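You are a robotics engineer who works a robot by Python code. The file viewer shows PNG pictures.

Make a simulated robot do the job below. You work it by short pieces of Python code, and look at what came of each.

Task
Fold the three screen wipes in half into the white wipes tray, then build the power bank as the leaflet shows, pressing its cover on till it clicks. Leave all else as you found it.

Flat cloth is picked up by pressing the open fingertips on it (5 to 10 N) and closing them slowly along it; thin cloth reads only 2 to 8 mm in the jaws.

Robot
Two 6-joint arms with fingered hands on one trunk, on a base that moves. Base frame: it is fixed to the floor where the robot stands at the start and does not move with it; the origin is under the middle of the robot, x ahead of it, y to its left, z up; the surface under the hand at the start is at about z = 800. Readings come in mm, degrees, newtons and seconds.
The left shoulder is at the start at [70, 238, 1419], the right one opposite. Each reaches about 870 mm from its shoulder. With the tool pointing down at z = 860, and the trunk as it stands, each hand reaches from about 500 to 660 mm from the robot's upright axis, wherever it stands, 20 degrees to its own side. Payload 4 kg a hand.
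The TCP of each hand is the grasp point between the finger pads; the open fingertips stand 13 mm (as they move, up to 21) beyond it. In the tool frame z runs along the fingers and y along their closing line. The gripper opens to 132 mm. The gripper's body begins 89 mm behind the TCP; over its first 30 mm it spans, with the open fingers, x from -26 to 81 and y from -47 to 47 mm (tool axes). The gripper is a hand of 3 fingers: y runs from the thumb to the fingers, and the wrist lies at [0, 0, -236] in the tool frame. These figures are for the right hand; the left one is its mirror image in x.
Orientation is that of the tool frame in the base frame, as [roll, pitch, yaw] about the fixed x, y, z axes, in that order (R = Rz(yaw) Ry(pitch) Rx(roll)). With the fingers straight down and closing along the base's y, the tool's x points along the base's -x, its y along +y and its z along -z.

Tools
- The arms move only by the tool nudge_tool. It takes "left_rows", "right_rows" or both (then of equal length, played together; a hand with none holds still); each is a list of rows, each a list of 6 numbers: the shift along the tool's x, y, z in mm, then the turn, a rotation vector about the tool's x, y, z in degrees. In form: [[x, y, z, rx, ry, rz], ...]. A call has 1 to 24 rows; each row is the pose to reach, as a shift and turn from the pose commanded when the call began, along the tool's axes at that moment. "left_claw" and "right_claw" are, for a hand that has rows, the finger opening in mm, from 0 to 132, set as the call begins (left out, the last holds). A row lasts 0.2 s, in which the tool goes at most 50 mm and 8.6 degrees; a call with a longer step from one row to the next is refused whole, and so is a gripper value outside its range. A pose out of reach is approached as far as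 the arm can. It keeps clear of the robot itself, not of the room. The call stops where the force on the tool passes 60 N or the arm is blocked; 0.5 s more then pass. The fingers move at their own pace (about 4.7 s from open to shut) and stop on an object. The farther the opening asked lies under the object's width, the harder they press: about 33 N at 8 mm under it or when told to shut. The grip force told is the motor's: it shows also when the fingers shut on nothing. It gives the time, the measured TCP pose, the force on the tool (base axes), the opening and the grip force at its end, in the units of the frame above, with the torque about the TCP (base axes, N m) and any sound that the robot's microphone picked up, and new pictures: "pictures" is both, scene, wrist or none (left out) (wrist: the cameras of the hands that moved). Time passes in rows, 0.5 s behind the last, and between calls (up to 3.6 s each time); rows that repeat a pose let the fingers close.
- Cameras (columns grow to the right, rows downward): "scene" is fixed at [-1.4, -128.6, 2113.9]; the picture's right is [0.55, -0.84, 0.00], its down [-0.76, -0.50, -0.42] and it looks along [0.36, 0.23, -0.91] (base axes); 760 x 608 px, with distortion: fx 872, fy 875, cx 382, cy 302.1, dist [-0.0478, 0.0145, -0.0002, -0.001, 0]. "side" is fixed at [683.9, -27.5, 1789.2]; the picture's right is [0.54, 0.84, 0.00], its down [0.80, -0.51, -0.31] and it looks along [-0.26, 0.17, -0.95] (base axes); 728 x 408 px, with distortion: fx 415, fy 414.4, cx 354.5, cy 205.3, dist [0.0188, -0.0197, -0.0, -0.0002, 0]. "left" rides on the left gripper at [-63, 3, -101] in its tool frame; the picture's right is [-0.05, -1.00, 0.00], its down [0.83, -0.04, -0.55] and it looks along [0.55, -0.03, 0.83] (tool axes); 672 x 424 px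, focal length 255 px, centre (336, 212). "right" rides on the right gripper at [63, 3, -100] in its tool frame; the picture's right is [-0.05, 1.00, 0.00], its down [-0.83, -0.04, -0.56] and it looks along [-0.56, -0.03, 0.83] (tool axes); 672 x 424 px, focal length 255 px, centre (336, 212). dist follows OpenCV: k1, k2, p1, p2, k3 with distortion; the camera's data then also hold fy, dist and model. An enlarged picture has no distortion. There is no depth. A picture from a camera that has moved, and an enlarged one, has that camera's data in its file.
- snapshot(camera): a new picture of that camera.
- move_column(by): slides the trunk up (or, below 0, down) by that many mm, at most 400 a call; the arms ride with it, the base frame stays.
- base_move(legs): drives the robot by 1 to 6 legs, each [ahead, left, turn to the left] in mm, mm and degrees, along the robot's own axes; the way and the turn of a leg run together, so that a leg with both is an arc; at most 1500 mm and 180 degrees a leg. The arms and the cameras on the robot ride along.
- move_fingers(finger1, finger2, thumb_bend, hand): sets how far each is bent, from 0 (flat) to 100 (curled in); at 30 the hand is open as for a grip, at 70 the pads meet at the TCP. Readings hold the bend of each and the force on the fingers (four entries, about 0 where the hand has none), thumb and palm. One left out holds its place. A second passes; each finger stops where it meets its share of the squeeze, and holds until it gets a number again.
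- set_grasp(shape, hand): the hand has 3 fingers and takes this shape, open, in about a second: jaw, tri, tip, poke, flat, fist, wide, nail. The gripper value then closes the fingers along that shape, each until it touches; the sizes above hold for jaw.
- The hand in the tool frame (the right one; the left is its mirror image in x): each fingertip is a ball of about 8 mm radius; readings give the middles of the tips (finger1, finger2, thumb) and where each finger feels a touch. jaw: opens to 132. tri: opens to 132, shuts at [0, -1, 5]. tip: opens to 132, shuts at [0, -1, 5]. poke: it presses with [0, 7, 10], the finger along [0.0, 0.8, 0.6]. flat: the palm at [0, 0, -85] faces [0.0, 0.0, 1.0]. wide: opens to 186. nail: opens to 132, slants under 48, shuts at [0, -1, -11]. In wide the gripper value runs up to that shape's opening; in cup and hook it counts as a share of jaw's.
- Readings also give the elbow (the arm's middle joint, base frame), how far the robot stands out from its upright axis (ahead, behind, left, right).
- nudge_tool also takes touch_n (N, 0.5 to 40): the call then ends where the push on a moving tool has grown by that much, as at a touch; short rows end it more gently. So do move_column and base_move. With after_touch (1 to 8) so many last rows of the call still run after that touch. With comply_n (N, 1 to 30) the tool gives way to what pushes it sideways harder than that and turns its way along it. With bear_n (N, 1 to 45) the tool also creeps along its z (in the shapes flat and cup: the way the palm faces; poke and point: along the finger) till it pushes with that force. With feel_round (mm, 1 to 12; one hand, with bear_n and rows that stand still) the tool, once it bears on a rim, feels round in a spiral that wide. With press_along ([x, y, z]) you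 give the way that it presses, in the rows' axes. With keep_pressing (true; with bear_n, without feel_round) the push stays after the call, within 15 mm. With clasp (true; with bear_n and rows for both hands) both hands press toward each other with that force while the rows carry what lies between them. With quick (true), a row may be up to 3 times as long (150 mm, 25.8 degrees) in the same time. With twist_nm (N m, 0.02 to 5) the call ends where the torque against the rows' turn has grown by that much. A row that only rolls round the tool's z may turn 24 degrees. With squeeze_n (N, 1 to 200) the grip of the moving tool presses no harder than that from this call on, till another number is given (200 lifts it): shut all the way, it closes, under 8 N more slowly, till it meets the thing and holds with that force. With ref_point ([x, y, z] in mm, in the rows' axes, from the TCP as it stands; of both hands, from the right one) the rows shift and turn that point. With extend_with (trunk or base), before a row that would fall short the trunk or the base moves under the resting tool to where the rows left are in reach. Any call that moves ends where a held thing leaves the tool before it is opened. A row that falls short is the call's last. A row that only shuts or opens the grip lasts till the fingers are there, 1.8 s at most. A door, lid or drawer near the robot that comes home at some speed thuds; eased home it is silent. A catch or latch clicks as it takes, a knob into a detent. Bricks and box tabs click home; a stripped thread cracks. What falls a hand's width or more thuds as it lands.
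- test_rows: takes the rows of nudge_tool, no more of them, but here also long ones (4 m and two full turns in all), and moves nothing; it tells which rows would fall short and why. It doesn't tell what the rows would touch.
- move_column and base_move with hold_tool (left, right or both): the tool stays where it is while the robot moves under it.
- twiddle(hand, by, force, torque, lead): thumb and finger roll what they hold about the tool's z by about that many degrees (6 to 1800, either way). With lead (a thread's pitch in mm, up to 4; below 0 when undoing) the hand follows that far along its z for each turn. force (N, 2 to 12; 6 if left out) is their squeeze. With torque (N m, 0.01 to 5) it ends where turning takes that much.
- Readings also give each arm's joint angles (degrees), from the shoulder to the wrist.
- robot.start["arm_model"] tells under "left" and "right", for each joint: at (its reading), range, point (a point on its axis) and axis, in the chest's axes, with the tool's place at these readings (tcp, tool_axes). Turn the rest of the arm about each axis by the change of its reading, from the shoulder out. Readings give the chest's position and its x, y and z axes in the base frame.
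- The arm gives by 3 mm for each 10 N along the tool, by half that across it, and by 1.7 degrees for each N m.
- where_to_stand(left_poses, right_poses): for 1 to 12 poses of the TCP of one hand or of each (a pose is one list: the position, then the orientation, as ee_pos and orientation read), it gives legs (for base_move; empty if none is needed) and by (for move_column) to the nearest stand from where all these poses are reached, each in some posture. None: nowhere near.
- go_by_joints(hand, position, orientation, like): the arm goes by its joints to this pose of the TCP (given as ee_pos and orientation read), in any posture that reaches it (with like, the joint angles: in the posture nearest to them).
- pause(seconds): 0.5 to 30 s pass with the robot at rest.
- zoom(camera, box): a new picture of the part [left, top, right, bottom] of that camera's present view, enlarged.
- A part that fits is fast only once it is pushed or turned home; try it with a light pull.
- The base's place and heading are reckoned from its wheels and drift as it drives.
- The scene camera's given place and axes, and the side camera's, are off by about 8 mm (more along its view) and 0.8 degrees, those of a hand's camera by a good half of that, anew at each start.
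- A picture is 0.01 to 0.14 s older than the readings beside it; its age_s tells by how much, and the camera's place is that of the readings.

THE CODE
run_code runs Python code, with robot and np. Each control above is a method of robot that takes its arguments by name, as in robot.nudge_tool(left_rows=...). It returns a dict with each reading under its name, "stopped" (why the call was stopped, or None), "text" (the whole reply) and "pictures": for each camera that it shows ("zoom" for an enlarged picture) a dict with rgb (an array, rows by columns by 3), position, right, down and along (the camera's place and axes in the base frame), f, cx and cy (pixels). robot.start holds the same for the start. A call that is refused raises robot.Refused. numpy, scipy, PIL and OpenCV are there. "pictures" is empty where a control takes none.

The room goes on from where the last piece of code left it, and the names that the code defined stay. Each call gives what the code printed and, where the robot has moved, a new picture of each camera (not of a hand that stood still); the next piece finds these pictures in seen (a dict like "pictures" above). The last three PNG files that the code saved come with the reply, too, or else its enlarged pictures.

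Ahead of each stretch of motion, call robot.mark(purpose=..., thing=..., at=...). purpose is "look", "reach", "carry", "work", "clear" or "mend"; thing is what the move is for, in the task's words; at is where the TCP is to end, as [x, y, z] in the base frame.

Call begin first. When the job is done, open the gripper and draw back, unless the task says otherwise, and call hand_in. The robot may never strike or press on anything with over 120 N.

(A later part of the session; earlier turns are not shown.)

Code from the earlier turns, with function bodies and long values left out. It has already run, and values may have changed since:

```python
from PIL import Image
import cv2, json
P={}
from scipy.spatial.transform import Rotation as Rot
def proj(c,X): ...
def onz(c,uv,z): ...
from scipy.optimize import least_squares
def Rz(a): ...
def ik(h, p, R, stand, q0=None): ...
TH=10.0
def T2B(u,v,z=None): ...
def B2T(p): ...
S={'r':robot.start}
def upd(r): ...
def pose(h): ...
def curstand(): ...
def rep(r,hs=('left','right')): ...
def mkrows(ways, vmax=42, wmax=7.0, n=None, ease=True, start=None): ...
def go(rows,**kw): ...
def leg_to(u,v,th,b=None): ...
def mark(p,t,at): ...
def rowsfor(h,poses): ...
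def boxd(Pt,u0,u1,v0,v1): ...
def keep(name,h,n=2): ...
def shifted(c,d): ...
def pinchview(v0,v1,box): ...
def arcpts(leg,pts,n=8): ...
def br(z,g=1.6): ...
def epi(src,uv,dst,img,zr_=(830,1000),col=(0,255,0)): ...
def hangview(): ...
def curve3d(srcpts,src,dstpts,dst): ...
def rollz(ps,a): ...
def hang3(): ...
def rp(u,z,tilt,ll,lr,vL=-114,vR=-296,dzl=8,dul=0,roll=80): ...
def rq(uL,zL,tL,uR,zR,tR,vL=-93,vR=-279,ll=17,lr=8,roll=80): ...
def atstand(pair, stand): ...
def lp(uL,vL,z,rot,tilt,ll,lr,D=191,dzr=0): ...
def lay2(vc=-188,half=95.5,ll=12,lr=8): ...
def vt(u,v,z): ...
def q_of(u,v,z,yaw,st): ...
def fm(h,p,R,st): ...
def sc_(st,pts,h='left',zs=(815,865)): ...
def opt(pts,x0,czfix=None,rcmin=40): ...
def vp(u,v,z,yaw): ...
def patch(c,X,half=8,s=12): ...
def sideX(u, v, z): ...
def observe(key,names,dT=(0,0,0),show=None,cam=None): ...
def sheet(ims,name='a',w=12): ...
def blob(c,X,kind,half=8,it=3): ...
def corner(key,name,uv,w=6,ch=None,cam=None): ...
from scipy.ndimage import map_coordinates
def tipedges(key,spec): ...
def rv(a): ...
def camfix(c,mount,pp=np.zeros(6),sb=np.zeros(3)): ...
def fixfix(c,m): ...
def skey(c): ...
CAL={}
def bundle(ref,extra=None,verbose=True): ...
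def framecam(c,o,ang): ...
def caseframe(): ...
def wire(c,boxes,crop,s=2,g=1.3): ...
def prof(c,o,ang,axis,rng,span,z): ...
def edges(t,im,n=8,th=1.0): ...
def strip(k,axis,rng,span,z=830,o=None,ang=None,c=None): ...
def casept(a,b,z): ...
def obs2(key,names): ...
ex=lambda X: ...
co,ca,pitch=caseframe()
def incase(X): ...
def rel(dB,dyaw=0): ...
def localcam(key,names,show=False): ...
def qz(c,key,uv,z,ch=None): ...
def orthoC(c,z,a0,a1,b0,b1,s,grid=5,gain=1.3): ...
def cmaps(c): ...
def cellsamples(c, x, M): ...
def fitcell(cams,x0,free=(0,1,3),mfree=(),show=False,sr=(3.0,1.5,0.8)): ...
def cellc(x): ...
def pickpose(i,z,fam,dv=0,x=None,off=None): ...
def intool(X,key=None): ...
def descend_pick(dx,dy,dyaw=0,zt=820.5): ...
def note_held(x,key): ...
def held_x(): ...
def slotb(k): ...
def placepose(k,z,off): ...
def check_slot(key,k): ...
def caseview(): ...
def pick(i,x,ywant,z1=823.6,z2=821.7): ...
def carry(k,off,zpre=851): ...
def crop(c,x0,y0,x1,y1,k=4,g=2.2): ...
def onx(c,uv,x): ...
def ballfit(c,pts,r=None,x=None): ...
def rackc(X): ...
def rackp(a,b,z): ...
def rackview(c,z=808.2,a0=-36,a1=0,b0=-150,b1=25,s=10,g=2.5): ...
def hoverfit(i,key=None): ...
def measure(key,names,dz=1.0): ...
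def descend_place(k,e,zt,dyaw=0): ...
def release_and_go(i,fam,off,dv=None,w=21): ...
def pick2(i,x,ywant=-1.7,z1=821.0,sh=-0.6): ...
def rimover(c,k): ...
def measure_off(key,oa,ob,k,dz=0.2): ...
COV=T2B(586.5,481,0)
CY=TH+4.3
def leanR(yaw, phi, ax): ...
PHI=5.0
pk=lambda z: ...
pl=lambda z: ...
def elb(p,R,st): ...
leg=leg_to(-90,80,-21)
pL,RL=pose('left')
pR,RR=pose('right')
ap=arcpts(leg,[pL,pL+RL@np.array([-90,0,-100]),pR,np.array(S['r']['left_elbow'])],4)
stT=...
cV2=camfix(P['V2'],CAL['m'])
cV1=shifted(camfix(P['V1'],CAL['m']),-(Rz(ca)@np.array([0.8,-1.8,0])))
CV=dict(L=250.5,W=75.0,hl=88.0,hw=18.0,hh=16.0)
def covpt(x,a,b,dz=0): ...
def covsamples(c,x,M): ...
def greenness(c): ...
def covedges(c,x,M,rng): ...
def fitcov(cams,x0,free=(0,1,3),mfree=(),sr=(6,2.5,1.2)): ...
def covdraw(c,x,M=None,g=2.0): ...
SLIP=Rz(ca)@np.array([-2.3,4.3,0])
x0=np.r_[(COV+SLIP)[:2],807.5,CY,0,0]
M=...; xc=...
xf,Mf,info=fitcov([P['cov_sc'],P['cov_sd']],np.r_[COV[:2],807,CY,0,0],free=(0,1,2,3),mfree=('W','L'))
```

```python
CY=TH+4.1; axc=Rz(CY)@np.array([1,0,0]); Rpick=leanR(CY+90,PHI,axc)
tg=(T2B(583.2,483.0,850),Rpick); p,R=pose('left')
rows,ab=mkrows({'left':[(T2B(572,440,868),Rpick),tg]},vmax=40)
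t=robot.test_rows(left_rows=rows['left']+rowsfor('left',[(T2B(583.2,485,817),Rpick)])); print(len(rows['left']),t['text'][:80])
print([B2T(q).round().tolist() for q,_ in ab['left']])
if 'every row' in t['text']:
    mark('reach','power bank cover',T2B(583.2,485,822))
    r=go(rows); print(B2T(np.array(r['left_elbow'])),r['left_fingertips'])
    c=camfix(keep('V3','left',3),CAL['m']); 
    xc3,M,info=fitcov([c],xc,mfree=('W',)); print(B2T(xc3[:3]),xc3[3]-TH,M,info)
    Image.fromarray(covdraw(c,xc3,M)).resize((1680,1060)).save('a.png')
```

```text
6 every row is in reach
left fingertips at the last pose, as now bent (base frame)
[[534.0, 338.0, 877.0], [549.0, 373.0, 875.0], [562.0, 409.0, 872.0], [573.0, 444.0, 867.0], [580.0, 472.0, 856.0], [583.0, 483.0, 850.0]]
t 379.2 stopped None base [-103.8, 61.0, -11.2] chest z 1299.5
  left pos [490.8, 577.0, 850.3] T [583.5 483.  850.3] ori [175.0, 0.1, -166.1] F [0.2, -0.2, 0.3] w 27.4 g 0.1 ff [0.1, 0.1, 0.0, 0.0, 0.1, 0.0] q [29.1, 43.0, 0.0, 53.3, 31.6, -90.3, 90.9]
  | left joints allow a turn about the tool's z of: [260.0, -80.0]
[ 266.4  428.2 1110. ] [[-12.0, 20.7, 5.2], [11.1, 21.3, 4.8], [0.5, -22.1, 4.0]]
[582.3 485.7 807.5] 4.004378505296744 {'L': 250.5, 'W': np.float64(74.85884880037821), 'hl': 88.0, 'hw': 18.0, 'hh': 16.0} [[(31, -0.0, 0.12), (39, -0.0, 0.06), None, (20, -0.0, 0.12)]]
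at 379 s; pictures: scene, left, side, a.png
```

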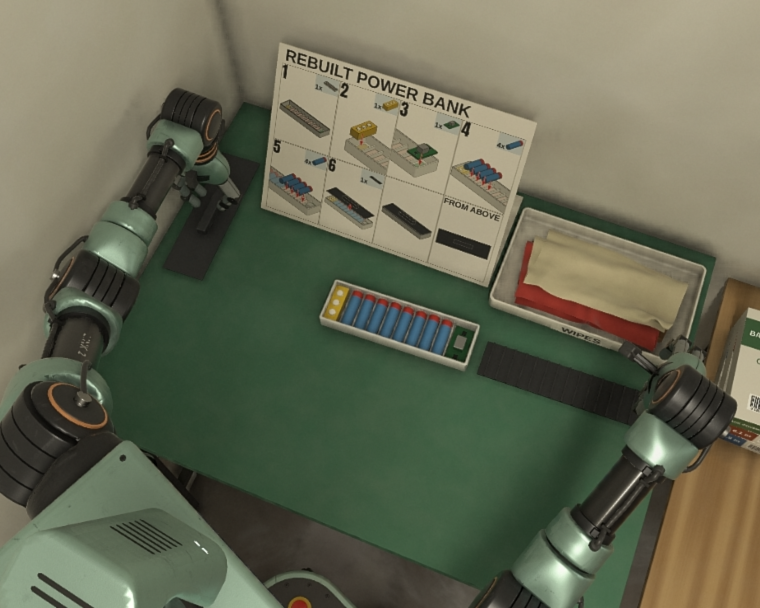

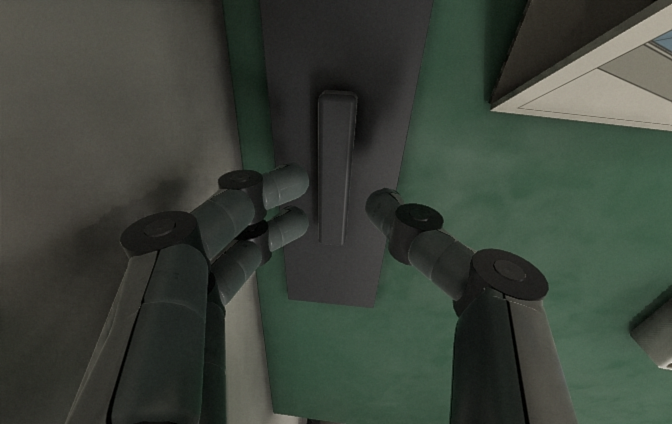

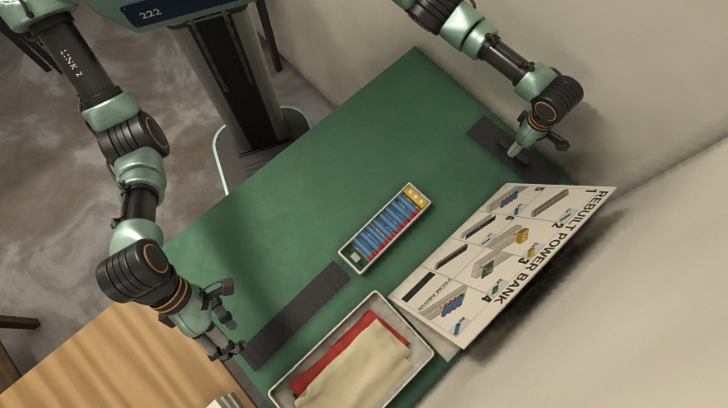

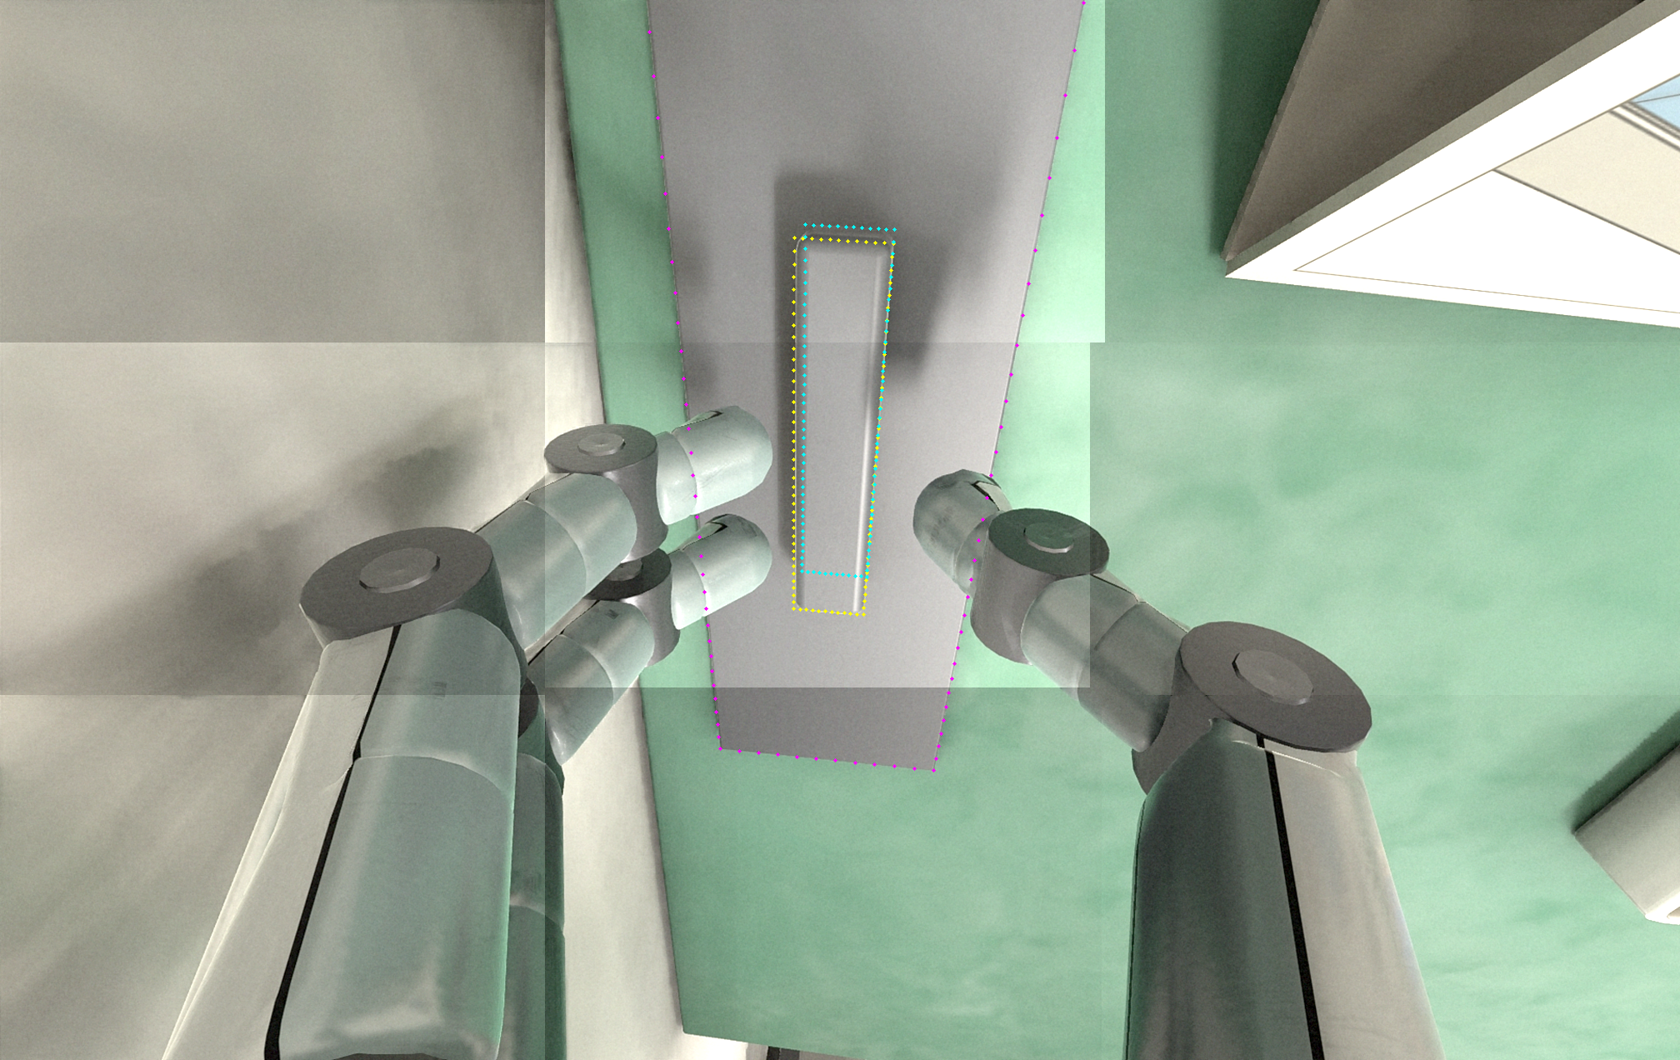

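```python
print('wall',[B2T(onz(c,np.array(u)*1.2,802)).round(1).tolist() for u in [(554,30),(603,420),(650,750),(683,1030)]])
PHI=3.5; CY=xc3[3]; axc=Rz(CY)@np.array([1,0,0]); Rpick=leanR(CY+90,PHI,axc)
H=np.r_[xc3[:2],816.2]+Rz(CY)@np.array([0.3,0,0])
pt=H-Rpick@np.array([0,-0.4,4.5]); p,R=pose('left'); print(B2T(pt))
zs=np.linspace(p[2],pt[2]-0.5,8)[1:]
rows=rowsfor('left',[(np.r_[(p+(pt-p)*min(1,(k+1)/2))[:2],z],Rot.from_matrix([R,Rpick]).mean().as_matrix() if k==0 else Rpick) for k,z in enumerate(zs)])
mark('reach','power bank cover',pt)
r=go({'left':rows},touch_n=2.5); print(r.get('left_touch'))
```

```text
wall [[652.0, 548.2, 802.0], [572.8, 546.6, 802.0], [440.5, 541.7, 802.0], [176.7, 536.2, 802.0]]
[582.6 485.8 820.7]
t 381.3 stopped stopped in row 7 (left hand): the force on the tool changed by as much as was asked; the commanded pose now lies on the row's line, as far along as the tool got base [-103.8, 61.0, -11.2] chest z 1299.5
  left pos [489.3, 578.9, 822.7] T [582.4 485.1 822.7] ori [176.4, 0.0, -166.1] F [0.4, -0.2, 0.8] w 25.7 g 0.0 ff [0.0, 0.1, 0.1, 0.1, 0.8, 0.1] q [30.3, 41.6, 0.0, 46.9, 31.5, -85.6, 88.2]
  | left joints allow a turn about the tool's z of: [260.0, -80.0]
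  | stopped in row 7 (left hand): the force on the tool changed by as much as was asked; the commanded pose now lies on the row's line, as far along as the tool got
[None, None, [0.4, -24.4, 15.0]]
at 381 s; pictures: scene, left, side
```

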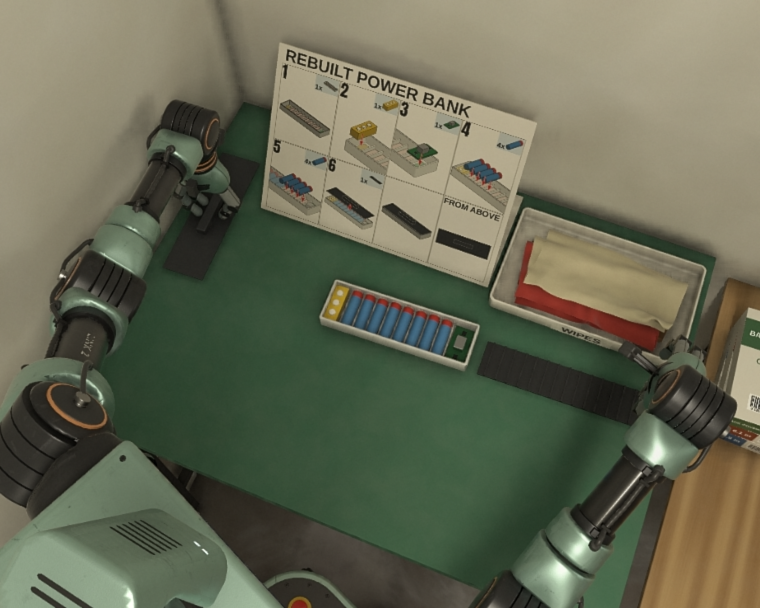

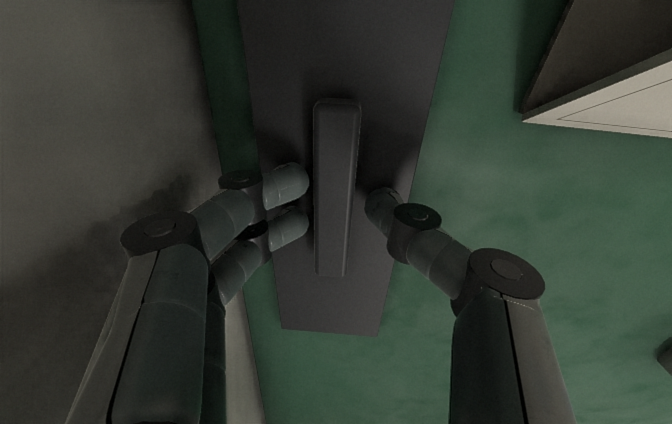

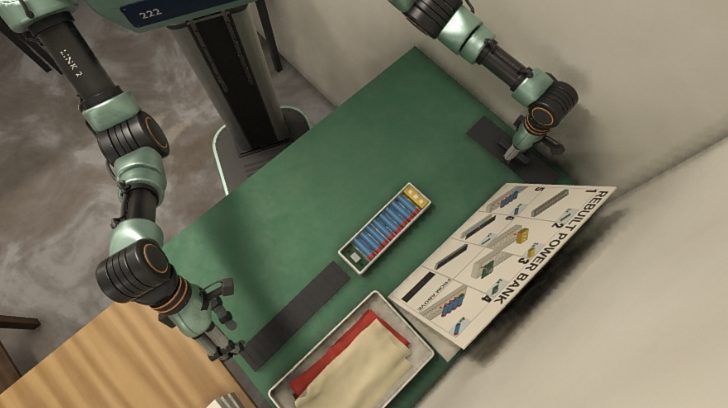

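```python
r=go({'left':[[0]*6]*3},left_claw=4,squeeze_n=25); print(r['left_fingertips'],r.get('left_touch'))
cV4=camfix(keep('V4','left',3),CAL['m']); cV3=camfix(P['V3'],CAL['m'])
xc4,M,info=fitcov([cV4],xc3,mfree=('W',)); print(B2T(xc4[:3]),xc4[3]-TH,M,info)
CV['W']=74.8
xc5,M,info=fitcov([cV4],xc4,free=(0,1,2,3,4,5)); print(B2T(xc5[:3]),xc5[3]-TH,xc5[4:],info)
Image.fromarray(covdraw(cV4,xc4,M)[0:1100,500:1500]).save('a.png')
```

```text
t 382.8 stopped None base [-103.8, 61.1, -11.2] chest z 1299.4
  left pos [489.4, 580.1, 821.5] T [582.7 486.3 821.5] ori [176.3, -0.1, -166.1] F [0.0, -0.4, 0.2] w 14.5 g 24.9 ff [11.4, 10.9, 0.1, 0.0, 22.5, 0.1] q [30.5, 41.6, 0.0, 46.5, 31.3, -85.4, 88.0]
  | left joints allow a turn about the tool's z of: [260.0, -80.0]
[[-12.3, 15.1, 4.6], [12.5, 14.9, 5.5], [0.2, -13.6, 2.1]] [[-11.9, 9.8, 4.8], [10.9, 10.1, 4.4], [0.3, -8.4, 3.5]]
[581.6 486.1 807.5] 3.866226544011619 {'L': 250.5, 'W': np.float64(74.98666896047003), 'hl': 88.0, 'hw': 18.0, 'hh': 16.0} [[(27, -0.01, 0.07), (39, 0.0, 0.05), None, (17, -0.04, 0.19)]]
[582.  486.2 807.8] 3.874580537196614 [-0.3 -0.1] [[(26, -0.02, 0.06), (39, -0.01, 0.05), None, (18, 0.0, 0.12)]]
at 383 s; pictures: scene, left, side, a.png
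```

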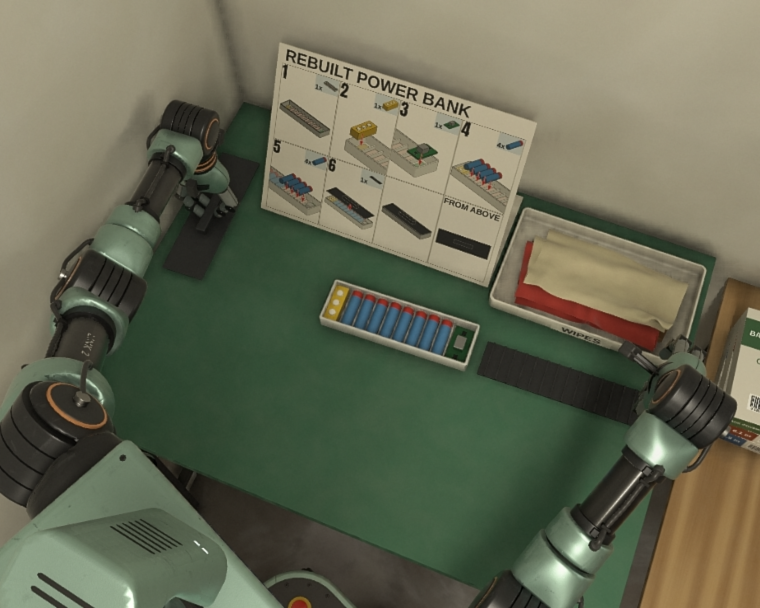

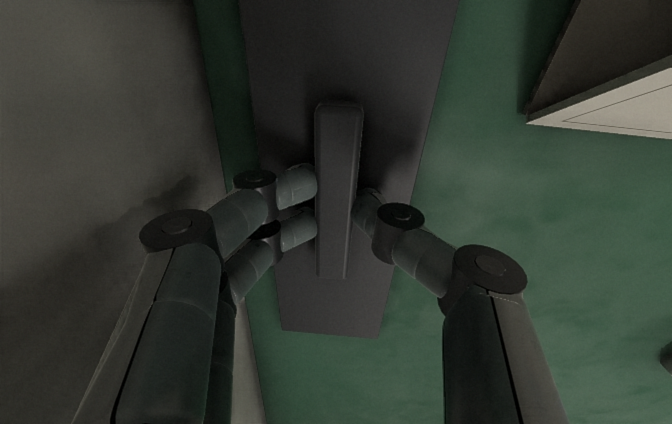

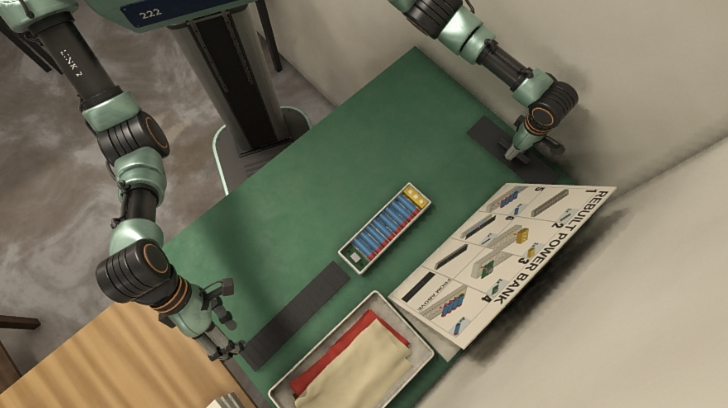

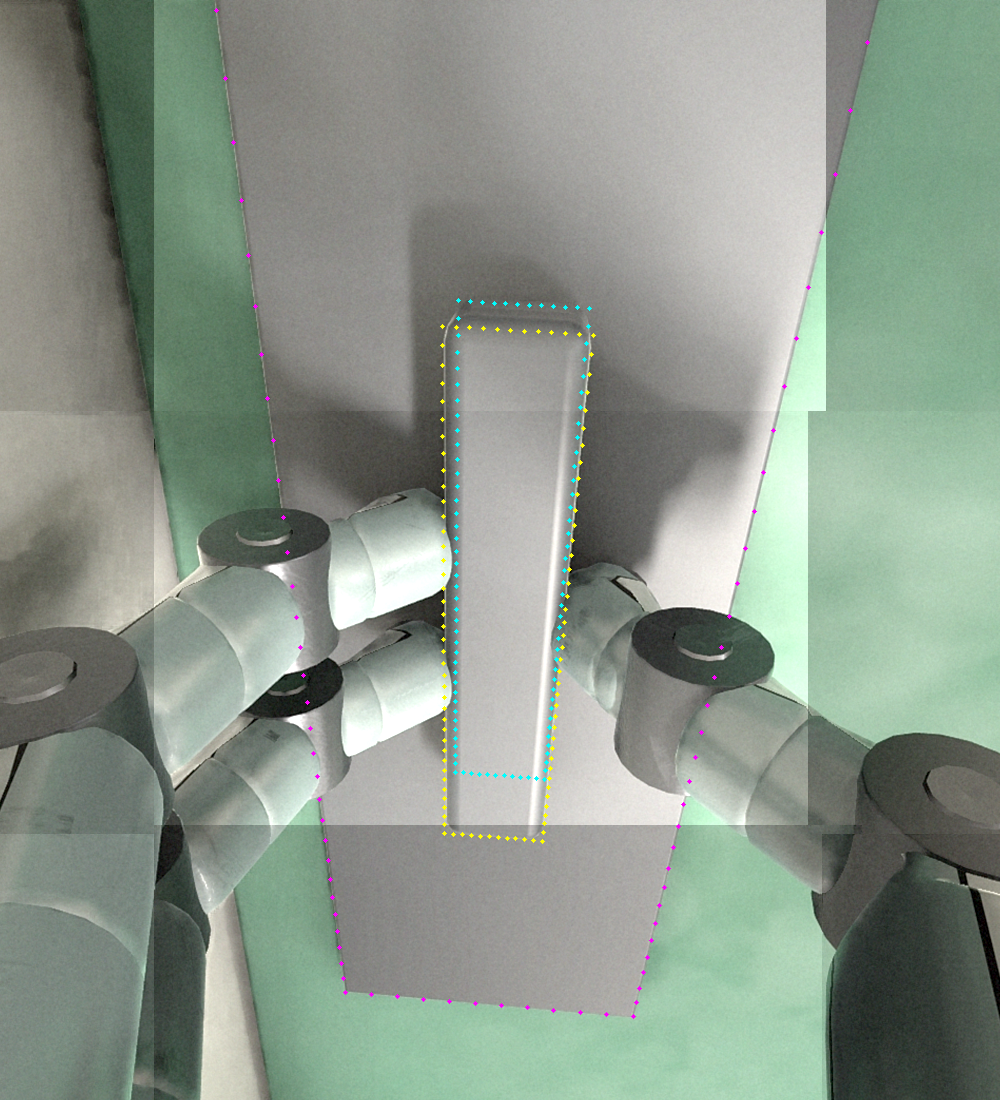

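```python
print('leaflet corner',B2T(onz(cV3,np.array([1225,277])*1.2,803)).round(1),'edge',B2T(onz(cV3,np.array([1680,325])*1.2,803)).round(1),'side',B2T(onz(cV3,np.array([1322,0])*1.2,802)).round(1))
p0,R0=pose('left'); xh=np.r_[xc5[:3],xc5[3],0,0]
HC=dict(o=R0.T@(xh[:3]-p0),R=R0.T@Rz(xh[3])); print(HC['o'])
def toolfor(cpos,yaw):
    R=Rz(yaw)@HC['R'].T; return (np.array(cpos)-R@HC['o'],R)
CASE=casept(-1.7,-5.1,0)+Rz(ca)@np.array([-3.2,5.2,0]); print(B2T(CASE))
yf=ca-90; dy=yf-xh[3]; print(dy)
cu,cv_=B2T(xh[:3])[:2]
ways=[toolfor(T2B(cu-8,cv_-5,828),xh[3]),toolfor(T2B(528,452,852),xh[3]+dy*0.03),toolfor(T2B(486,380,858),xh[3]+dy*0.28),toolfor(T2B(484,275,858),xh[3]+dy*0.68),toolfor(T2B(503,160,855),xh[3]+dy*0.98),toolfor(CASE+[0,0,840.5],yf)]
rows,ab=mkrows({'left':ways},vmax=36,wmax=7.0); print(len(rows['left']))
for (q,Rq) in ab['left']:
    cc=q+Rq@HC['o']; Rc=Rq@HC['R']; pts=np.array([B2T(cc+Rc@np.array([a_,b_,0]))[:2] for a_ in np.linspace(-125.3,125.3,15) for b_ in (-37.5,37.5)])
    print(B2T(cc).round(),'wall',round(543-pts[:,1].max()),'leaflet',round(boxd(pts,632,850,-30,412)),'fm',round(fm('left',q,Rq,stT),1))
t=robot.test_rows(left_rows=rows['left']+rowsfor('left',[toolfor(CASE+[0,0,815],yf)])); print(t['text'][:80])
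```

```text
leaflet corner [625.7 410.7 803. ] edge [628.2 319.2 803. ] side [670.  413.6 802. ]
[ 0.6 -0.9 13.6]
[511.6 100.    0. ]
-90.29534390401469
18
[576. 482. 826.] wall 15 leaflet 36 fm 5.9
[550. 468. 844.] wall 32 leaflet 22 fm 5.3
[525. 448. 853.] wall 57 leaflet -2 fm 4.5
[508. 427. 855.] wall 64 leaflet 4 fm 4.4
[495. 405. 857.] wall 72 leaflet 7 fm 4.5
[486. 382. 858.] wall 81 leaflet 15 fm 5.0
[483. 362. 858.] wall 90 leaflet 20 fm 5.8
[482. 343. 858.] wall 98 leaflet 25 fm 6.2
[482. 325. 858.] wall 108 leaflet 31 fm 5.3
[483. 305. 858.] wall 119 leaflet 37 fm 4.5
[484. 284. 858.] wall 135 leaflet 45 fm 3.7
[485. 260. 858.] wall 155 leaflet 54 fm 2.9
[489. 233. 858.] wall 180 leaflet 62 fm 2.3
[495. 203. 857.] wall 209 leaflet 69 fm 2.2
[501. 172. 856.] wall 242 leaflet 77 fm 2.4
[506. 138. 852.] wall 277 leaflet 78 fm 3.1
[510. 112. 844.] wall 304 leaflet 76 fm 4.2
[512. 100. 840.] wall 316 leaflet 75 fm 4.8
every row is in reach
left fingertips at the last pose, as now bent (base frame)
at 383 s; pictures: scene, side
```

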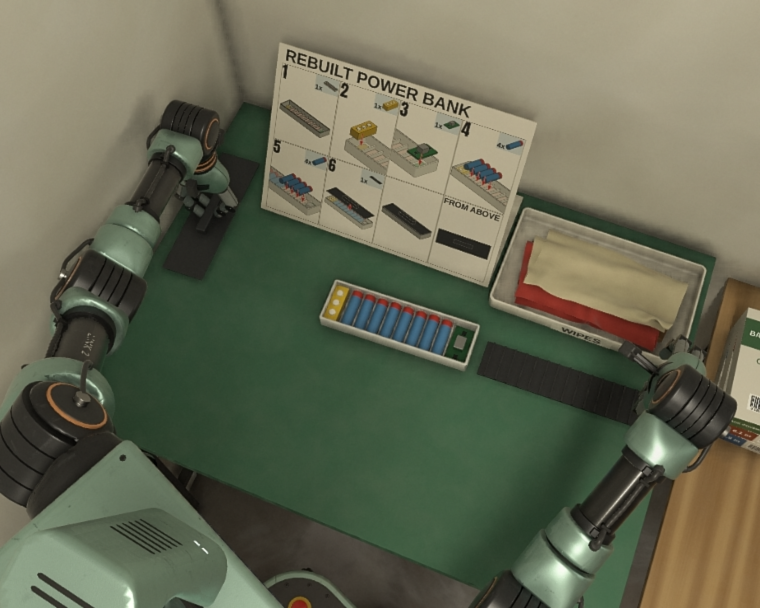

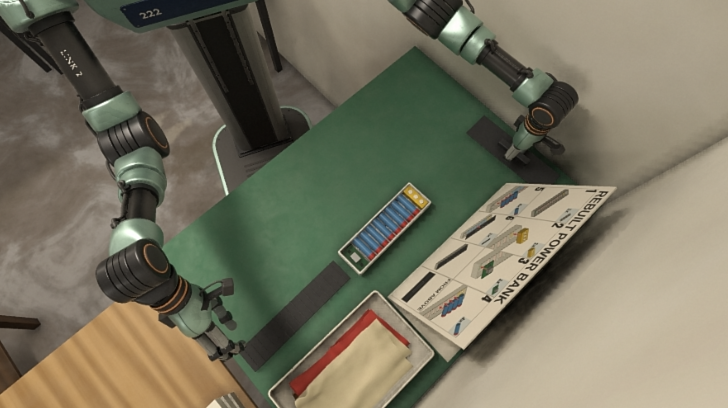

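```python
ways=[toolfor(T2B(cu-9,cv_-4,826),xh[3]),toolfor(T2B(508,472,846),xh[3]+dy*0.01),toolfor(T2B(466,398,852),xh[3]+dy*0.25),toolfor(T2B(478,285,852),xh[3]+dy*0.68),toolfor(T2B(503,160,851),xh[3]+dy*0.98),toolfor(CASE+[0,0,840.5],yf)]
rows,ab=mkrows({'left':ways},vmax=36,wmax=7.0); print(len(rows['left'])); cl=[]
for (q,Rq) in ab['left']:
    cc=q+Rq@HC['o']; Rc=Rq@HC['R']; pts=np.array([B2T(cc+Rc@np.array([a_,b_,0]))[:2] for a_ in np.linspace(-125.3,125.3,40) for b_ in (-37.5,37.5)])
    cl.append((round(543-pts[:,1].max()),round(boxd(pts,626,850,-30,412)),round(float(fm('left',q,Rq,stT)),1)))
print(cl)
t=robot.test_rows(left_rows=rows['left']); print(t['text'][:80])
if 'every row' in t['text'] and min(c_[1] for c_ in cl)>=14 and min(c_[0] for c_ in cl)>=12:
    mark('carry','power bank cover',toolfor(CASE+[0,0,831],yf)[0])
    r=go(rows); print(r['left_fingertips'],r['left_moment'])
    cV5=camfix(keep('V5','left',3),CAL['m']); p,R=pose('left'); Rc=R@HC['R']
    x5=np.r_[p+R@HC['o'],np.degrees(np.arctan2(Rc[1,0],Rc[0,0])),0,0]; print(B2T(x5[:3]),x5[3]-TH)
    Image.fromarray(covdraw(cV5,x5)).resize((1680,1060)).save('a.png'); caseview()
```

```text
18
[(15, 36, 6.2), (20, 34, 4.8), (28, 27, 3.3), (44, 14, 2.8), (57, 33, 2.9), (69, 29, 3.5), (77, 33, 4.4), (85, 35, 5.4), (94, 38, 6.4), (106, 41, 5.8), (121, 46, 4.7), (142, 52, 3.8), (169, 58, 3.0), (202, 63, 2.6), (238, 70, 2.7), (275, 72, 3.3), (303, 70, 4.3), (316, 69, 4.8)]
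every row is in reach
left fingertips at the last pose, as now bent (base frame)
t 384.0 stopped stopped in row 4 (left hand): the arm was blocked (forearm on something outside); the commanded pose is now the measured one base [-103.8, 61.0, -11.3] chest z 1299.5
  left pos [445.5, 557.1, 855.4] T [535.5 471.3 855.4] ori [176.4, 0.2, -166.7] F [0.2, -0.1, -0.7] w 14.5 g 24.7 ff [11.6, 11.3, 0.0, 0.1, 23.1, 0.0] q [12.8, 50.2, 0.0, 72.2, 45.0, -91.4, 100.9]
  | left joints allow a turn about the tool's z of: [270.0, -70.0]
  | the left forearm leant on something, up to 51 N
  | stops so far: 1
  | stopped in row 4 (left hand): the arm was blocked (forearm on something outside); the commanded pose is now the measured one
[[-12.3, 15.1, 4.6], [12.5, 14.9, 5.5], [0.2, -13.6, 2.1]] [0.02, 0.03, 0.0]
[534.9 471.2 841.7] 3.274754762503104
at 384 s; pictures: scene, left, side, a.png, c.png
```

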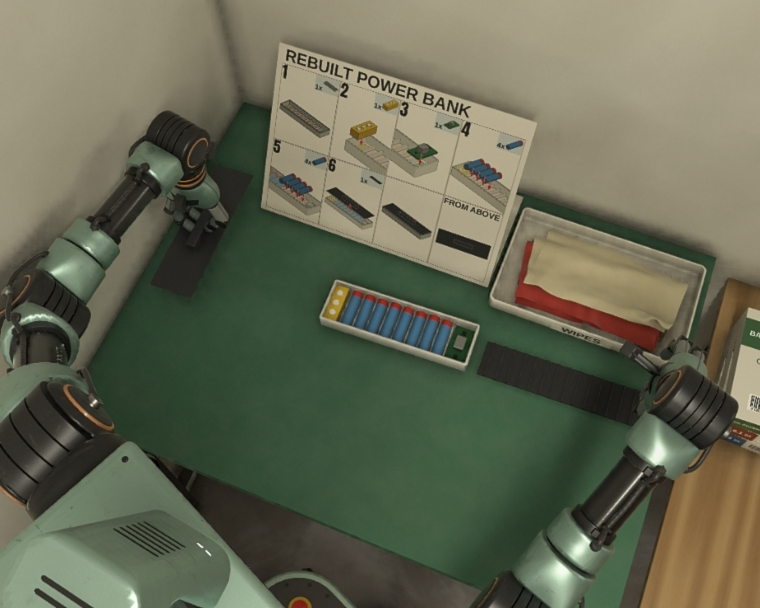

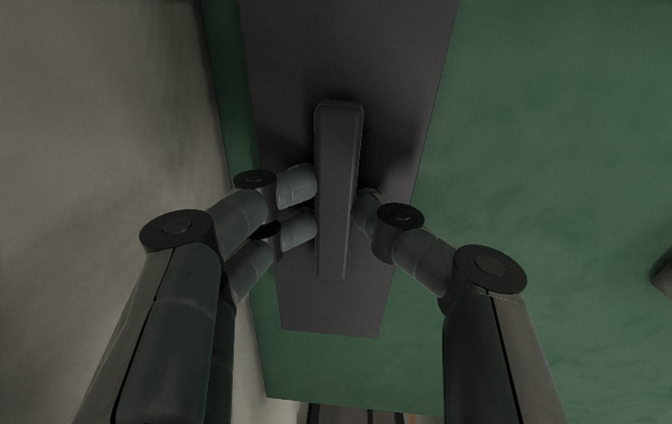

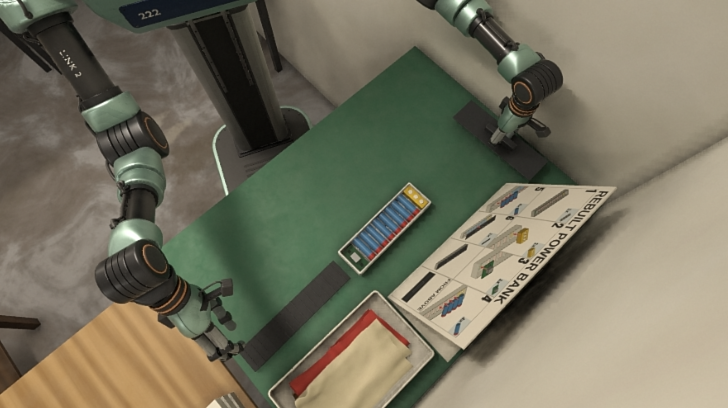

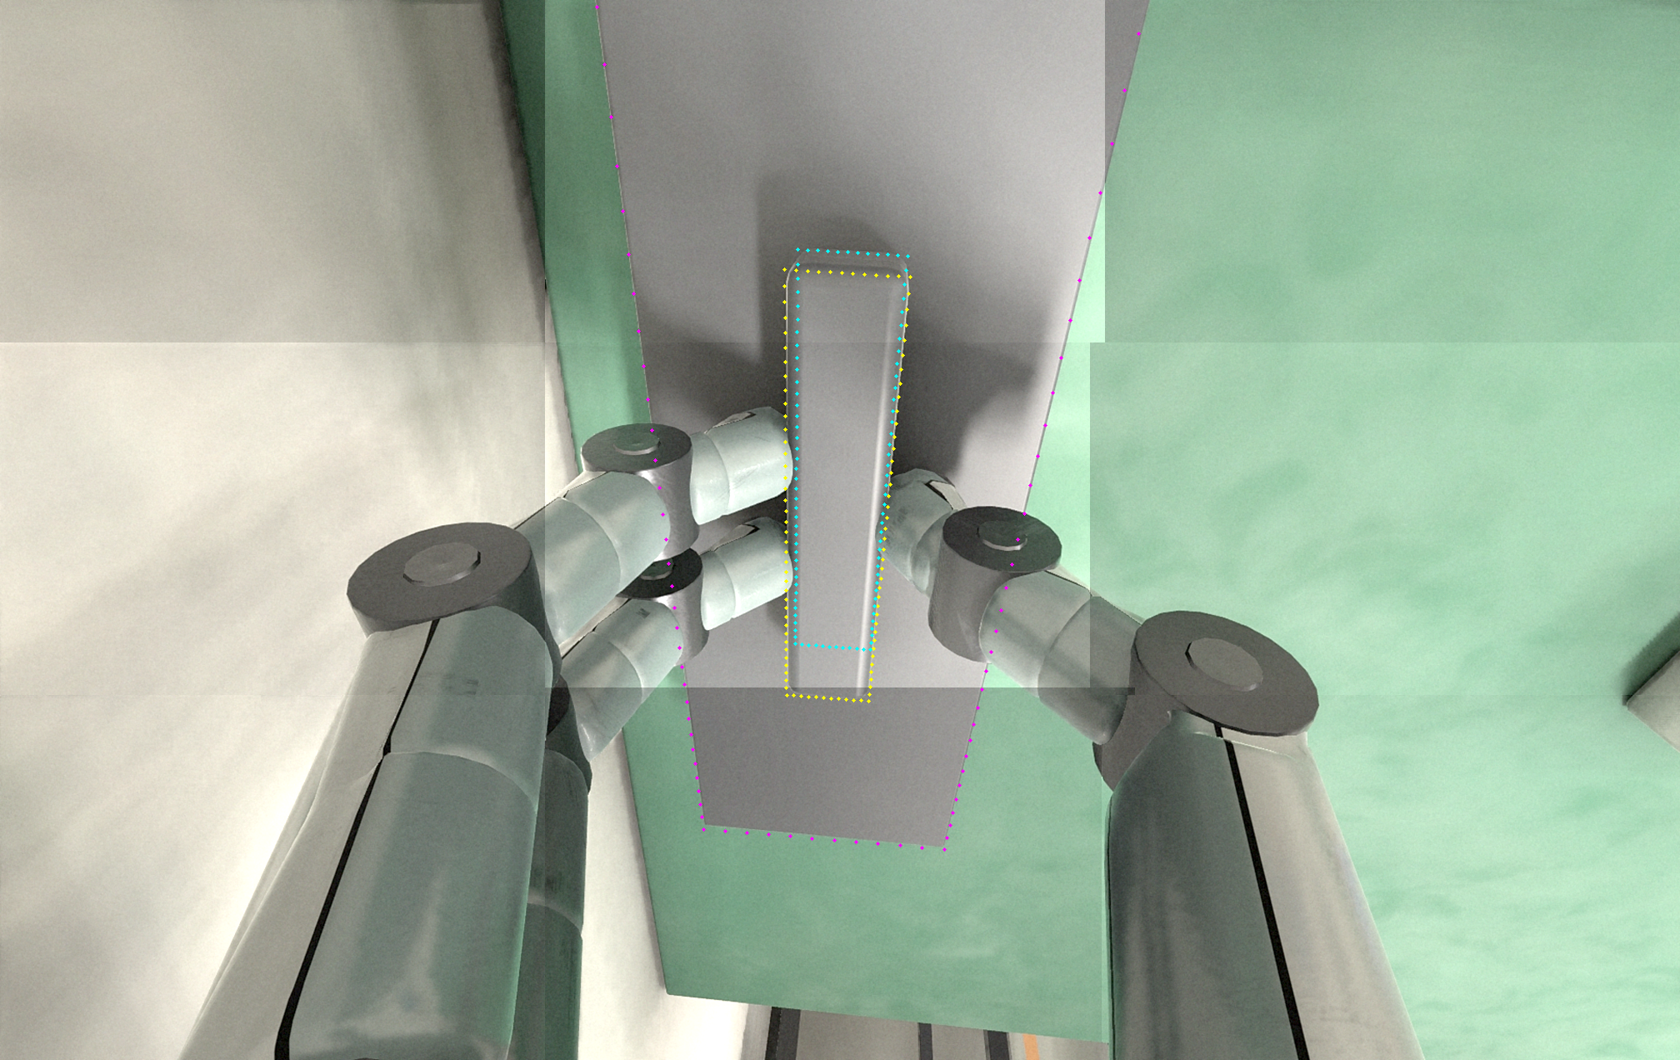

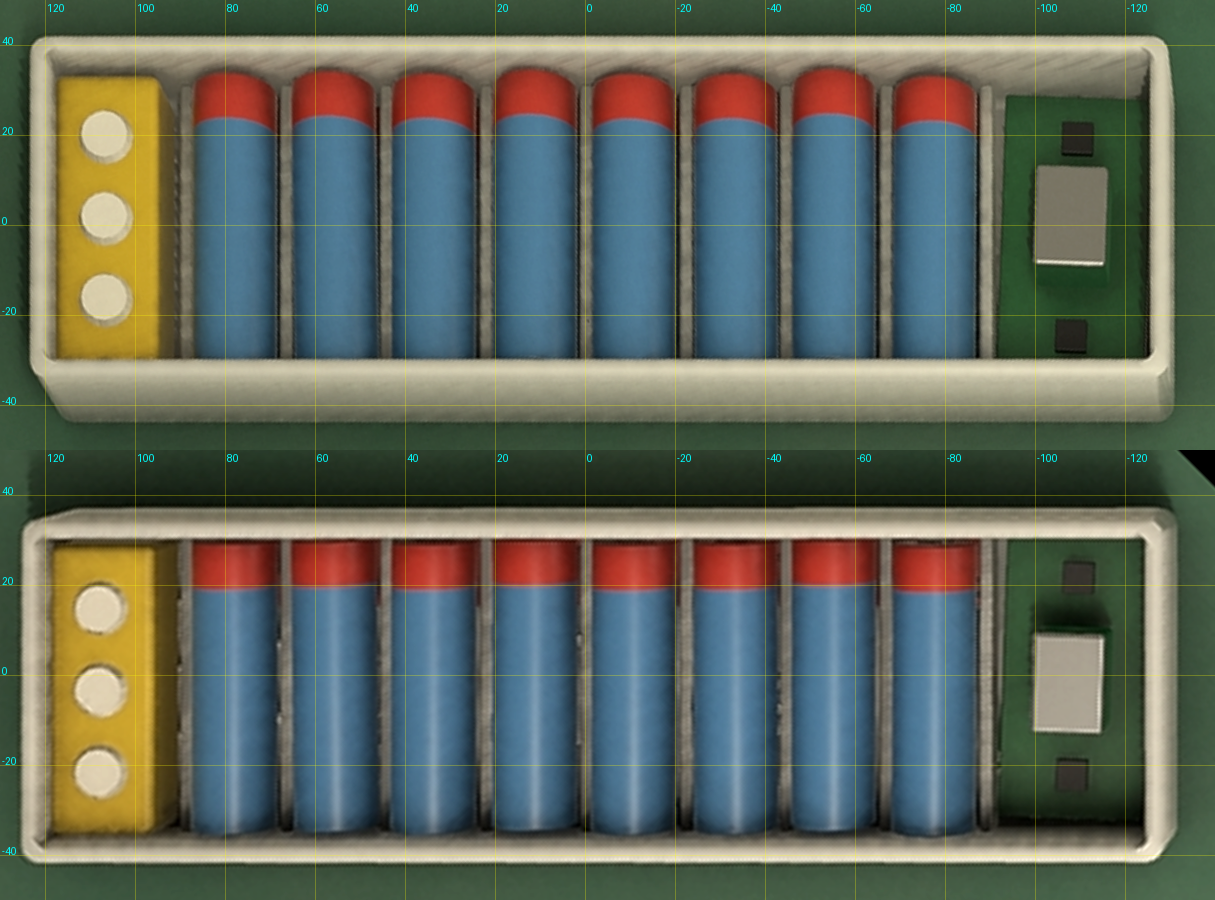

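```python
r=S['r']; print(r['text'][-700:]); print('elbow',B2T(np.array(r['left_elbow'])))
stT=curstand(); p,R=pose('left'); q,e,pts=ik('left',p,R,stT); print(q.round(1),[B2T(a_).round().tolist() for a_ in pts])
def elbow(p,R,st=None,q0=None):
    q,e,pts=ik('left',p,R,st or stT,q0); return B2T(pts[2]),q,e
qn=q
for z in (835,855):
    print('z',z)
    for v in (470,450,430,410,390,360,330,300):
        print(v,[int(round(elbow(T2B(u,v,z),R,q0=qn)[0][1])) for u in (540,520,500,480,460)])
s=fixfix(robot.zoom(camera='scene',box=[0,200,200,420])['pictures']['zoom'],CAL['sc']); Image.fromarray(br(s,1.3)).save('a.png')
lb=P['cov_sc']; print(S['r']['chest position'],S['r']['chest axes'])
```

```text
, 0.0, 0.1]
right_fingertips: [[12.3, 23.7, 4.1], [-11.7, 23.4, 4.4], [-0.1, -23.5, 3.8]]
right_joint angles: [39.6, -8.5, 0.0, 80.5, 5.2, -91.2, -0.9]
right_elbow: [147.0, -183.0, 1075.0]
left joints allow a turn about the tool's z of: [270.0, -70.0]
the left forearm leant on something, up to 51 N
trunk travel left (down, up): [-745.0, 195.0]
robot x, y, heading: [-103.8, 61.0, -11.3]
stands out: [740.0, 260.0, 650.0, 300.0]
chest position: [-101.5, 59.6, 1299.5]
chest axes: [[0.9811, -0.1935, -0.0033], [0.1935, 0.9811, 0.0002], [0.0032, -0.0008, 1.0]]
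stops so far: 1
stopped in row 4 (left hand): the arm was blocked (forearm on something outside); the commanded pose is now the measured one
elbow [ 216.1  476.7 1107. ]
[ 13.2  49.7  71.7  44.3 -91.6 100.7] [[34.0, 211.0, 1300.0], [59.0, 276.0, 1300.0], [219.0, 475.0, 1105.0], [323.0, 484.0, 1087.0], [536.0, 456.0, 1091.0], [535.0, 460.0, 1036.0]]
z 835
470 [462, 481, 500, 519, 538]
450 [454, 473, 491, 510, 528]
430 [445, 463, 481, 499, 517]
410 [434, 452, 469, 487, 505]
390 [423, 439, 456, 473, 490]
360 [404, 419, 434, 449, 465]
330 [382, 396, 409, 423, 437]
300 [359, 371, 383, 394, 406]
z 855
470 [470, 490, 510, 529, 548]
450 [462, 481, 501, 520, 539]
430 [452, 471, 490, 509, 528]
410 [442, 459, 478, 496, 515]
390 [429, 447, 464, 482, 500]
360 [409, 425, 441, 457, 474]
330 [387, 401, 415, 430, 444]
300 [363, 375, 388, 400, 412]
[-101.5, 59.6, 1299.5] [[0.9811, -0.1935, -0.0033], [0.1935, 0.9811, 0.0002], [0.0032, -0.0008, 1.0]]
at 384 s; pictures: a.png
```

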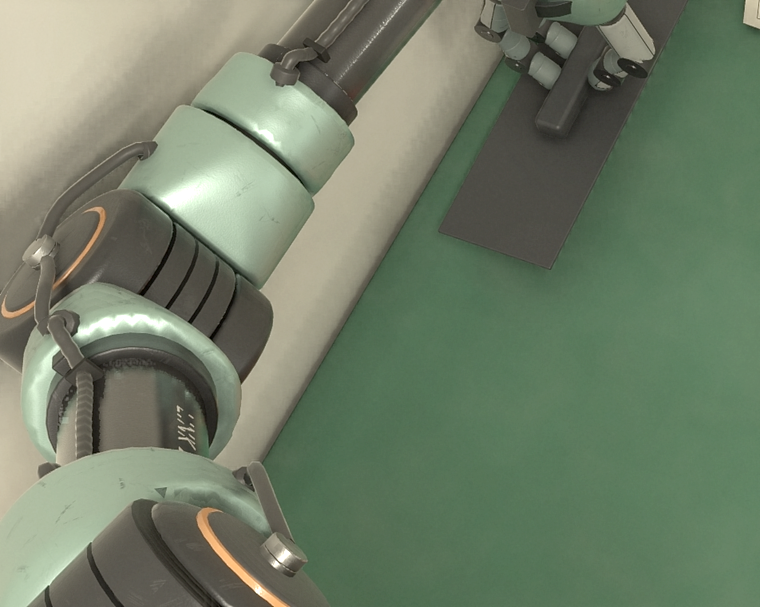

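```python
vax=T2B(0,1,0)
def toolp(cpos,yaw,pit):
    R=Rot.from_rotvec(np.radians(pit)*vax).as_matrix()@Rz(yaw)@HC['R'].T; return (np.array(cpos)-R@HC['o'],R)
y5=x5[3]; dy=yf-y5
print('tool z for pitch 10:',B2T(toolp([0,0,0],y5,10)[1][:,2]))
ways=[toolp(T2B(506,461,849),y5,11),toolp(T2B(481,425,852),y5+dy*0.05,14.5),toolp(T2B(478,368,853),y5+dy*0.28,10),toolp(T2B(487,283,853),y5+dy*0.66,3),toolp(T2B(504,160,851),y5+dy*0.98,0),toolp(CASE+[0,0,840.5],yf,0)]
rows,ab=mkrows({'left':ways},vmax=34,wmax=6.5); print(len(rows['left'])); q=qn; okk=True
for (pp,Rq) in ab['left']:
    cc=pp+Rq@HC['o']; Rc=Rq@HC['R']; pts=np.array([B2T(cc+Rc@np.array([a_,b_,-6])) for a_ in np.linspace(-125.3,125.3,40) for b_ in (-37.5,37.5)])
    q,e,J=ik('left',pp,Rq,stT,q); J=[B2T(j) for j in J]
    over=pts[(pts[:,1]<235)&(pts[:,0]>460)&(pts[:,0]<565)]
    print(B2T(cc).round(),'wall',round(543-pts[:,1].max()),'leaf',round(boxd(pts[:,:2],626,850,-30,412)),'low',round(pts[:,2].min()),'overcase',round(over[:,2].min()) if len(over) else None,'elbow',round(J[2][1]),round(J[3][1]),round(J[4][1]),'fm',round(fm('left',pp,Rq,stT),1),round(e,1))
t=robot.test_rows(left_rows=rows['left']); print(t['text'][:80])
```

```text
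tool z for pitch 10: [-0.2  0.1 -1. ]
20
[527. 471. 844.] wall 28 leaf 27 low 831 overcase None elbow 469 480 456 fm 4.8 0.0
[510. 464. 848.] wall 35 leaf 21 low 822 overcase None elbow 456 468 449 fm 5.3 0.0
[490. 443. 851.] wall 61 leaf 14 low 817 overcase None elbow 453 458 428 fm 3.3 0.0
[480. 417. 852.] wall 81 leaf 29 low 816 overcase None elbow 446 445 401 fm 1.9 0.0
[478. 399. 853.] wall 86 leaf 23 low 818 overcase None elbow 444 437 383 fm 2.0 0.0
[478. 384. 853.] wall 89 leaf 21 low 821 overcase None elbow 441 429 368 fm 2.1 0.0
[478. 368. 853.] wall 93 leaf 21 low 824 overcase None elbow 437 422 354 fm 2.3 0.0
[478. 353. 853.] wall 98 leaf 22 low 827 overcase None elbow 430 411 338 fm 2.3 0.0
[479. 339. 853.] wall 103 leaf 24 low 830 overcase None elbow 423 401 324 fm 2.4 0.0
[481. 326. 853.] wall 108 leaf 26 low 833 overcase 838 elbow 415 391 311 fm 2.5 0.0
[483. 311. 853.] wall 116 leaf 30 low 837 overcase 841 elbow 406 380 298 fm 2.7 0.0
[486. 294. 853.] wall 127 leaf 35 low 840 overcase 844 elbow 394 366 283 fm 2.8 0.0
[488. 275. 853.] wall 141 leaf 41 low 842 overcase 843 elbow 378 349 266 fm 2.7 0.0
[491. 252. 853.] wall 162 leaf 48 low 843 overcase 844 elbow 355 325 244 fm 2.4 0.0
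[495. 226. 852.] wall 187 leaf 55 low 844 overcase 844 elbow 328 297 219 fm 2.2 0.0
[499. 197. 852.] wall 215 leaf 62 low 845 overcase 845 elbow 300 267 192 fm 2.4 0.0
[503. 168. 851.] wall 246 leaf 71 low 845 overcase 845 elbow 272 238 164 fm 2.8 0.0
[507. 136. 848.] wall 279 leaf 71 low 842 overcase 842 elbow 242 207 134 fm 3.4 0.0
[510. 111. 843.] wall 304 leaf 70 low 837 overcase 837 elbow 220 183 109 fm 4.3 0.0
[512. 100. 840.] wall 316 leaf 69 low 834 overcase 834 elbow 211 173 98 fm 4.8 0.0
every row is in reach
left fingertips at the last pose, as now bent (base frame)
at 384 s; pictures: scene, side
```

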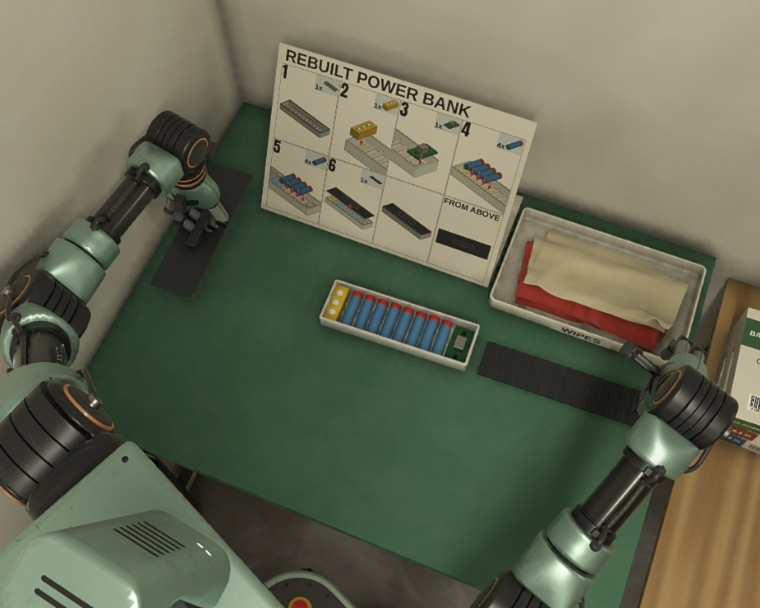

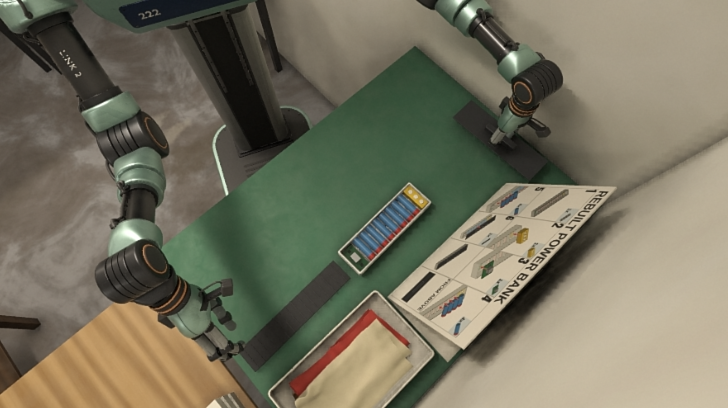

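```python
def Rcov(x): return Rz(x[3])@Rot.from_euler('xy',x[4:6],degrees=True).as_matrix()
x6,M,info=fitcov([cV5],x5,free=(0,1,2,3,4,5),sr=(3,1.5,1.0)); print(B2T(x6[:3]),x6[3]-TH,x6[4:],info)
p5,R5=P['V5']['tool']; p4,R4=P['V4']['tool']
o4=R4.T@(xc5[:3]-p4); o5=R5.T@(x6[:3]-p5); dR=(R4.T@Rcov(xc5)).T@(R5.T@Rcov(x6))
print('in tool',o4.round(2),o5.round(2),'rot change (cover axes)',Rot.from_matrix(dR).as_rotvec(degrees=True).round(2))
```

```text
[895.5 407.6 841.7] 3.2747547625031057 [-0.  0.] [[None, None, None, None]]
in tool [ 0.7 -0.9 13.6] [-355.8  -85.1    9.6] rot change (cover axes) [0.4 0.4 0. ]
at 384 s; pictures: none, as the robot has not moved
```

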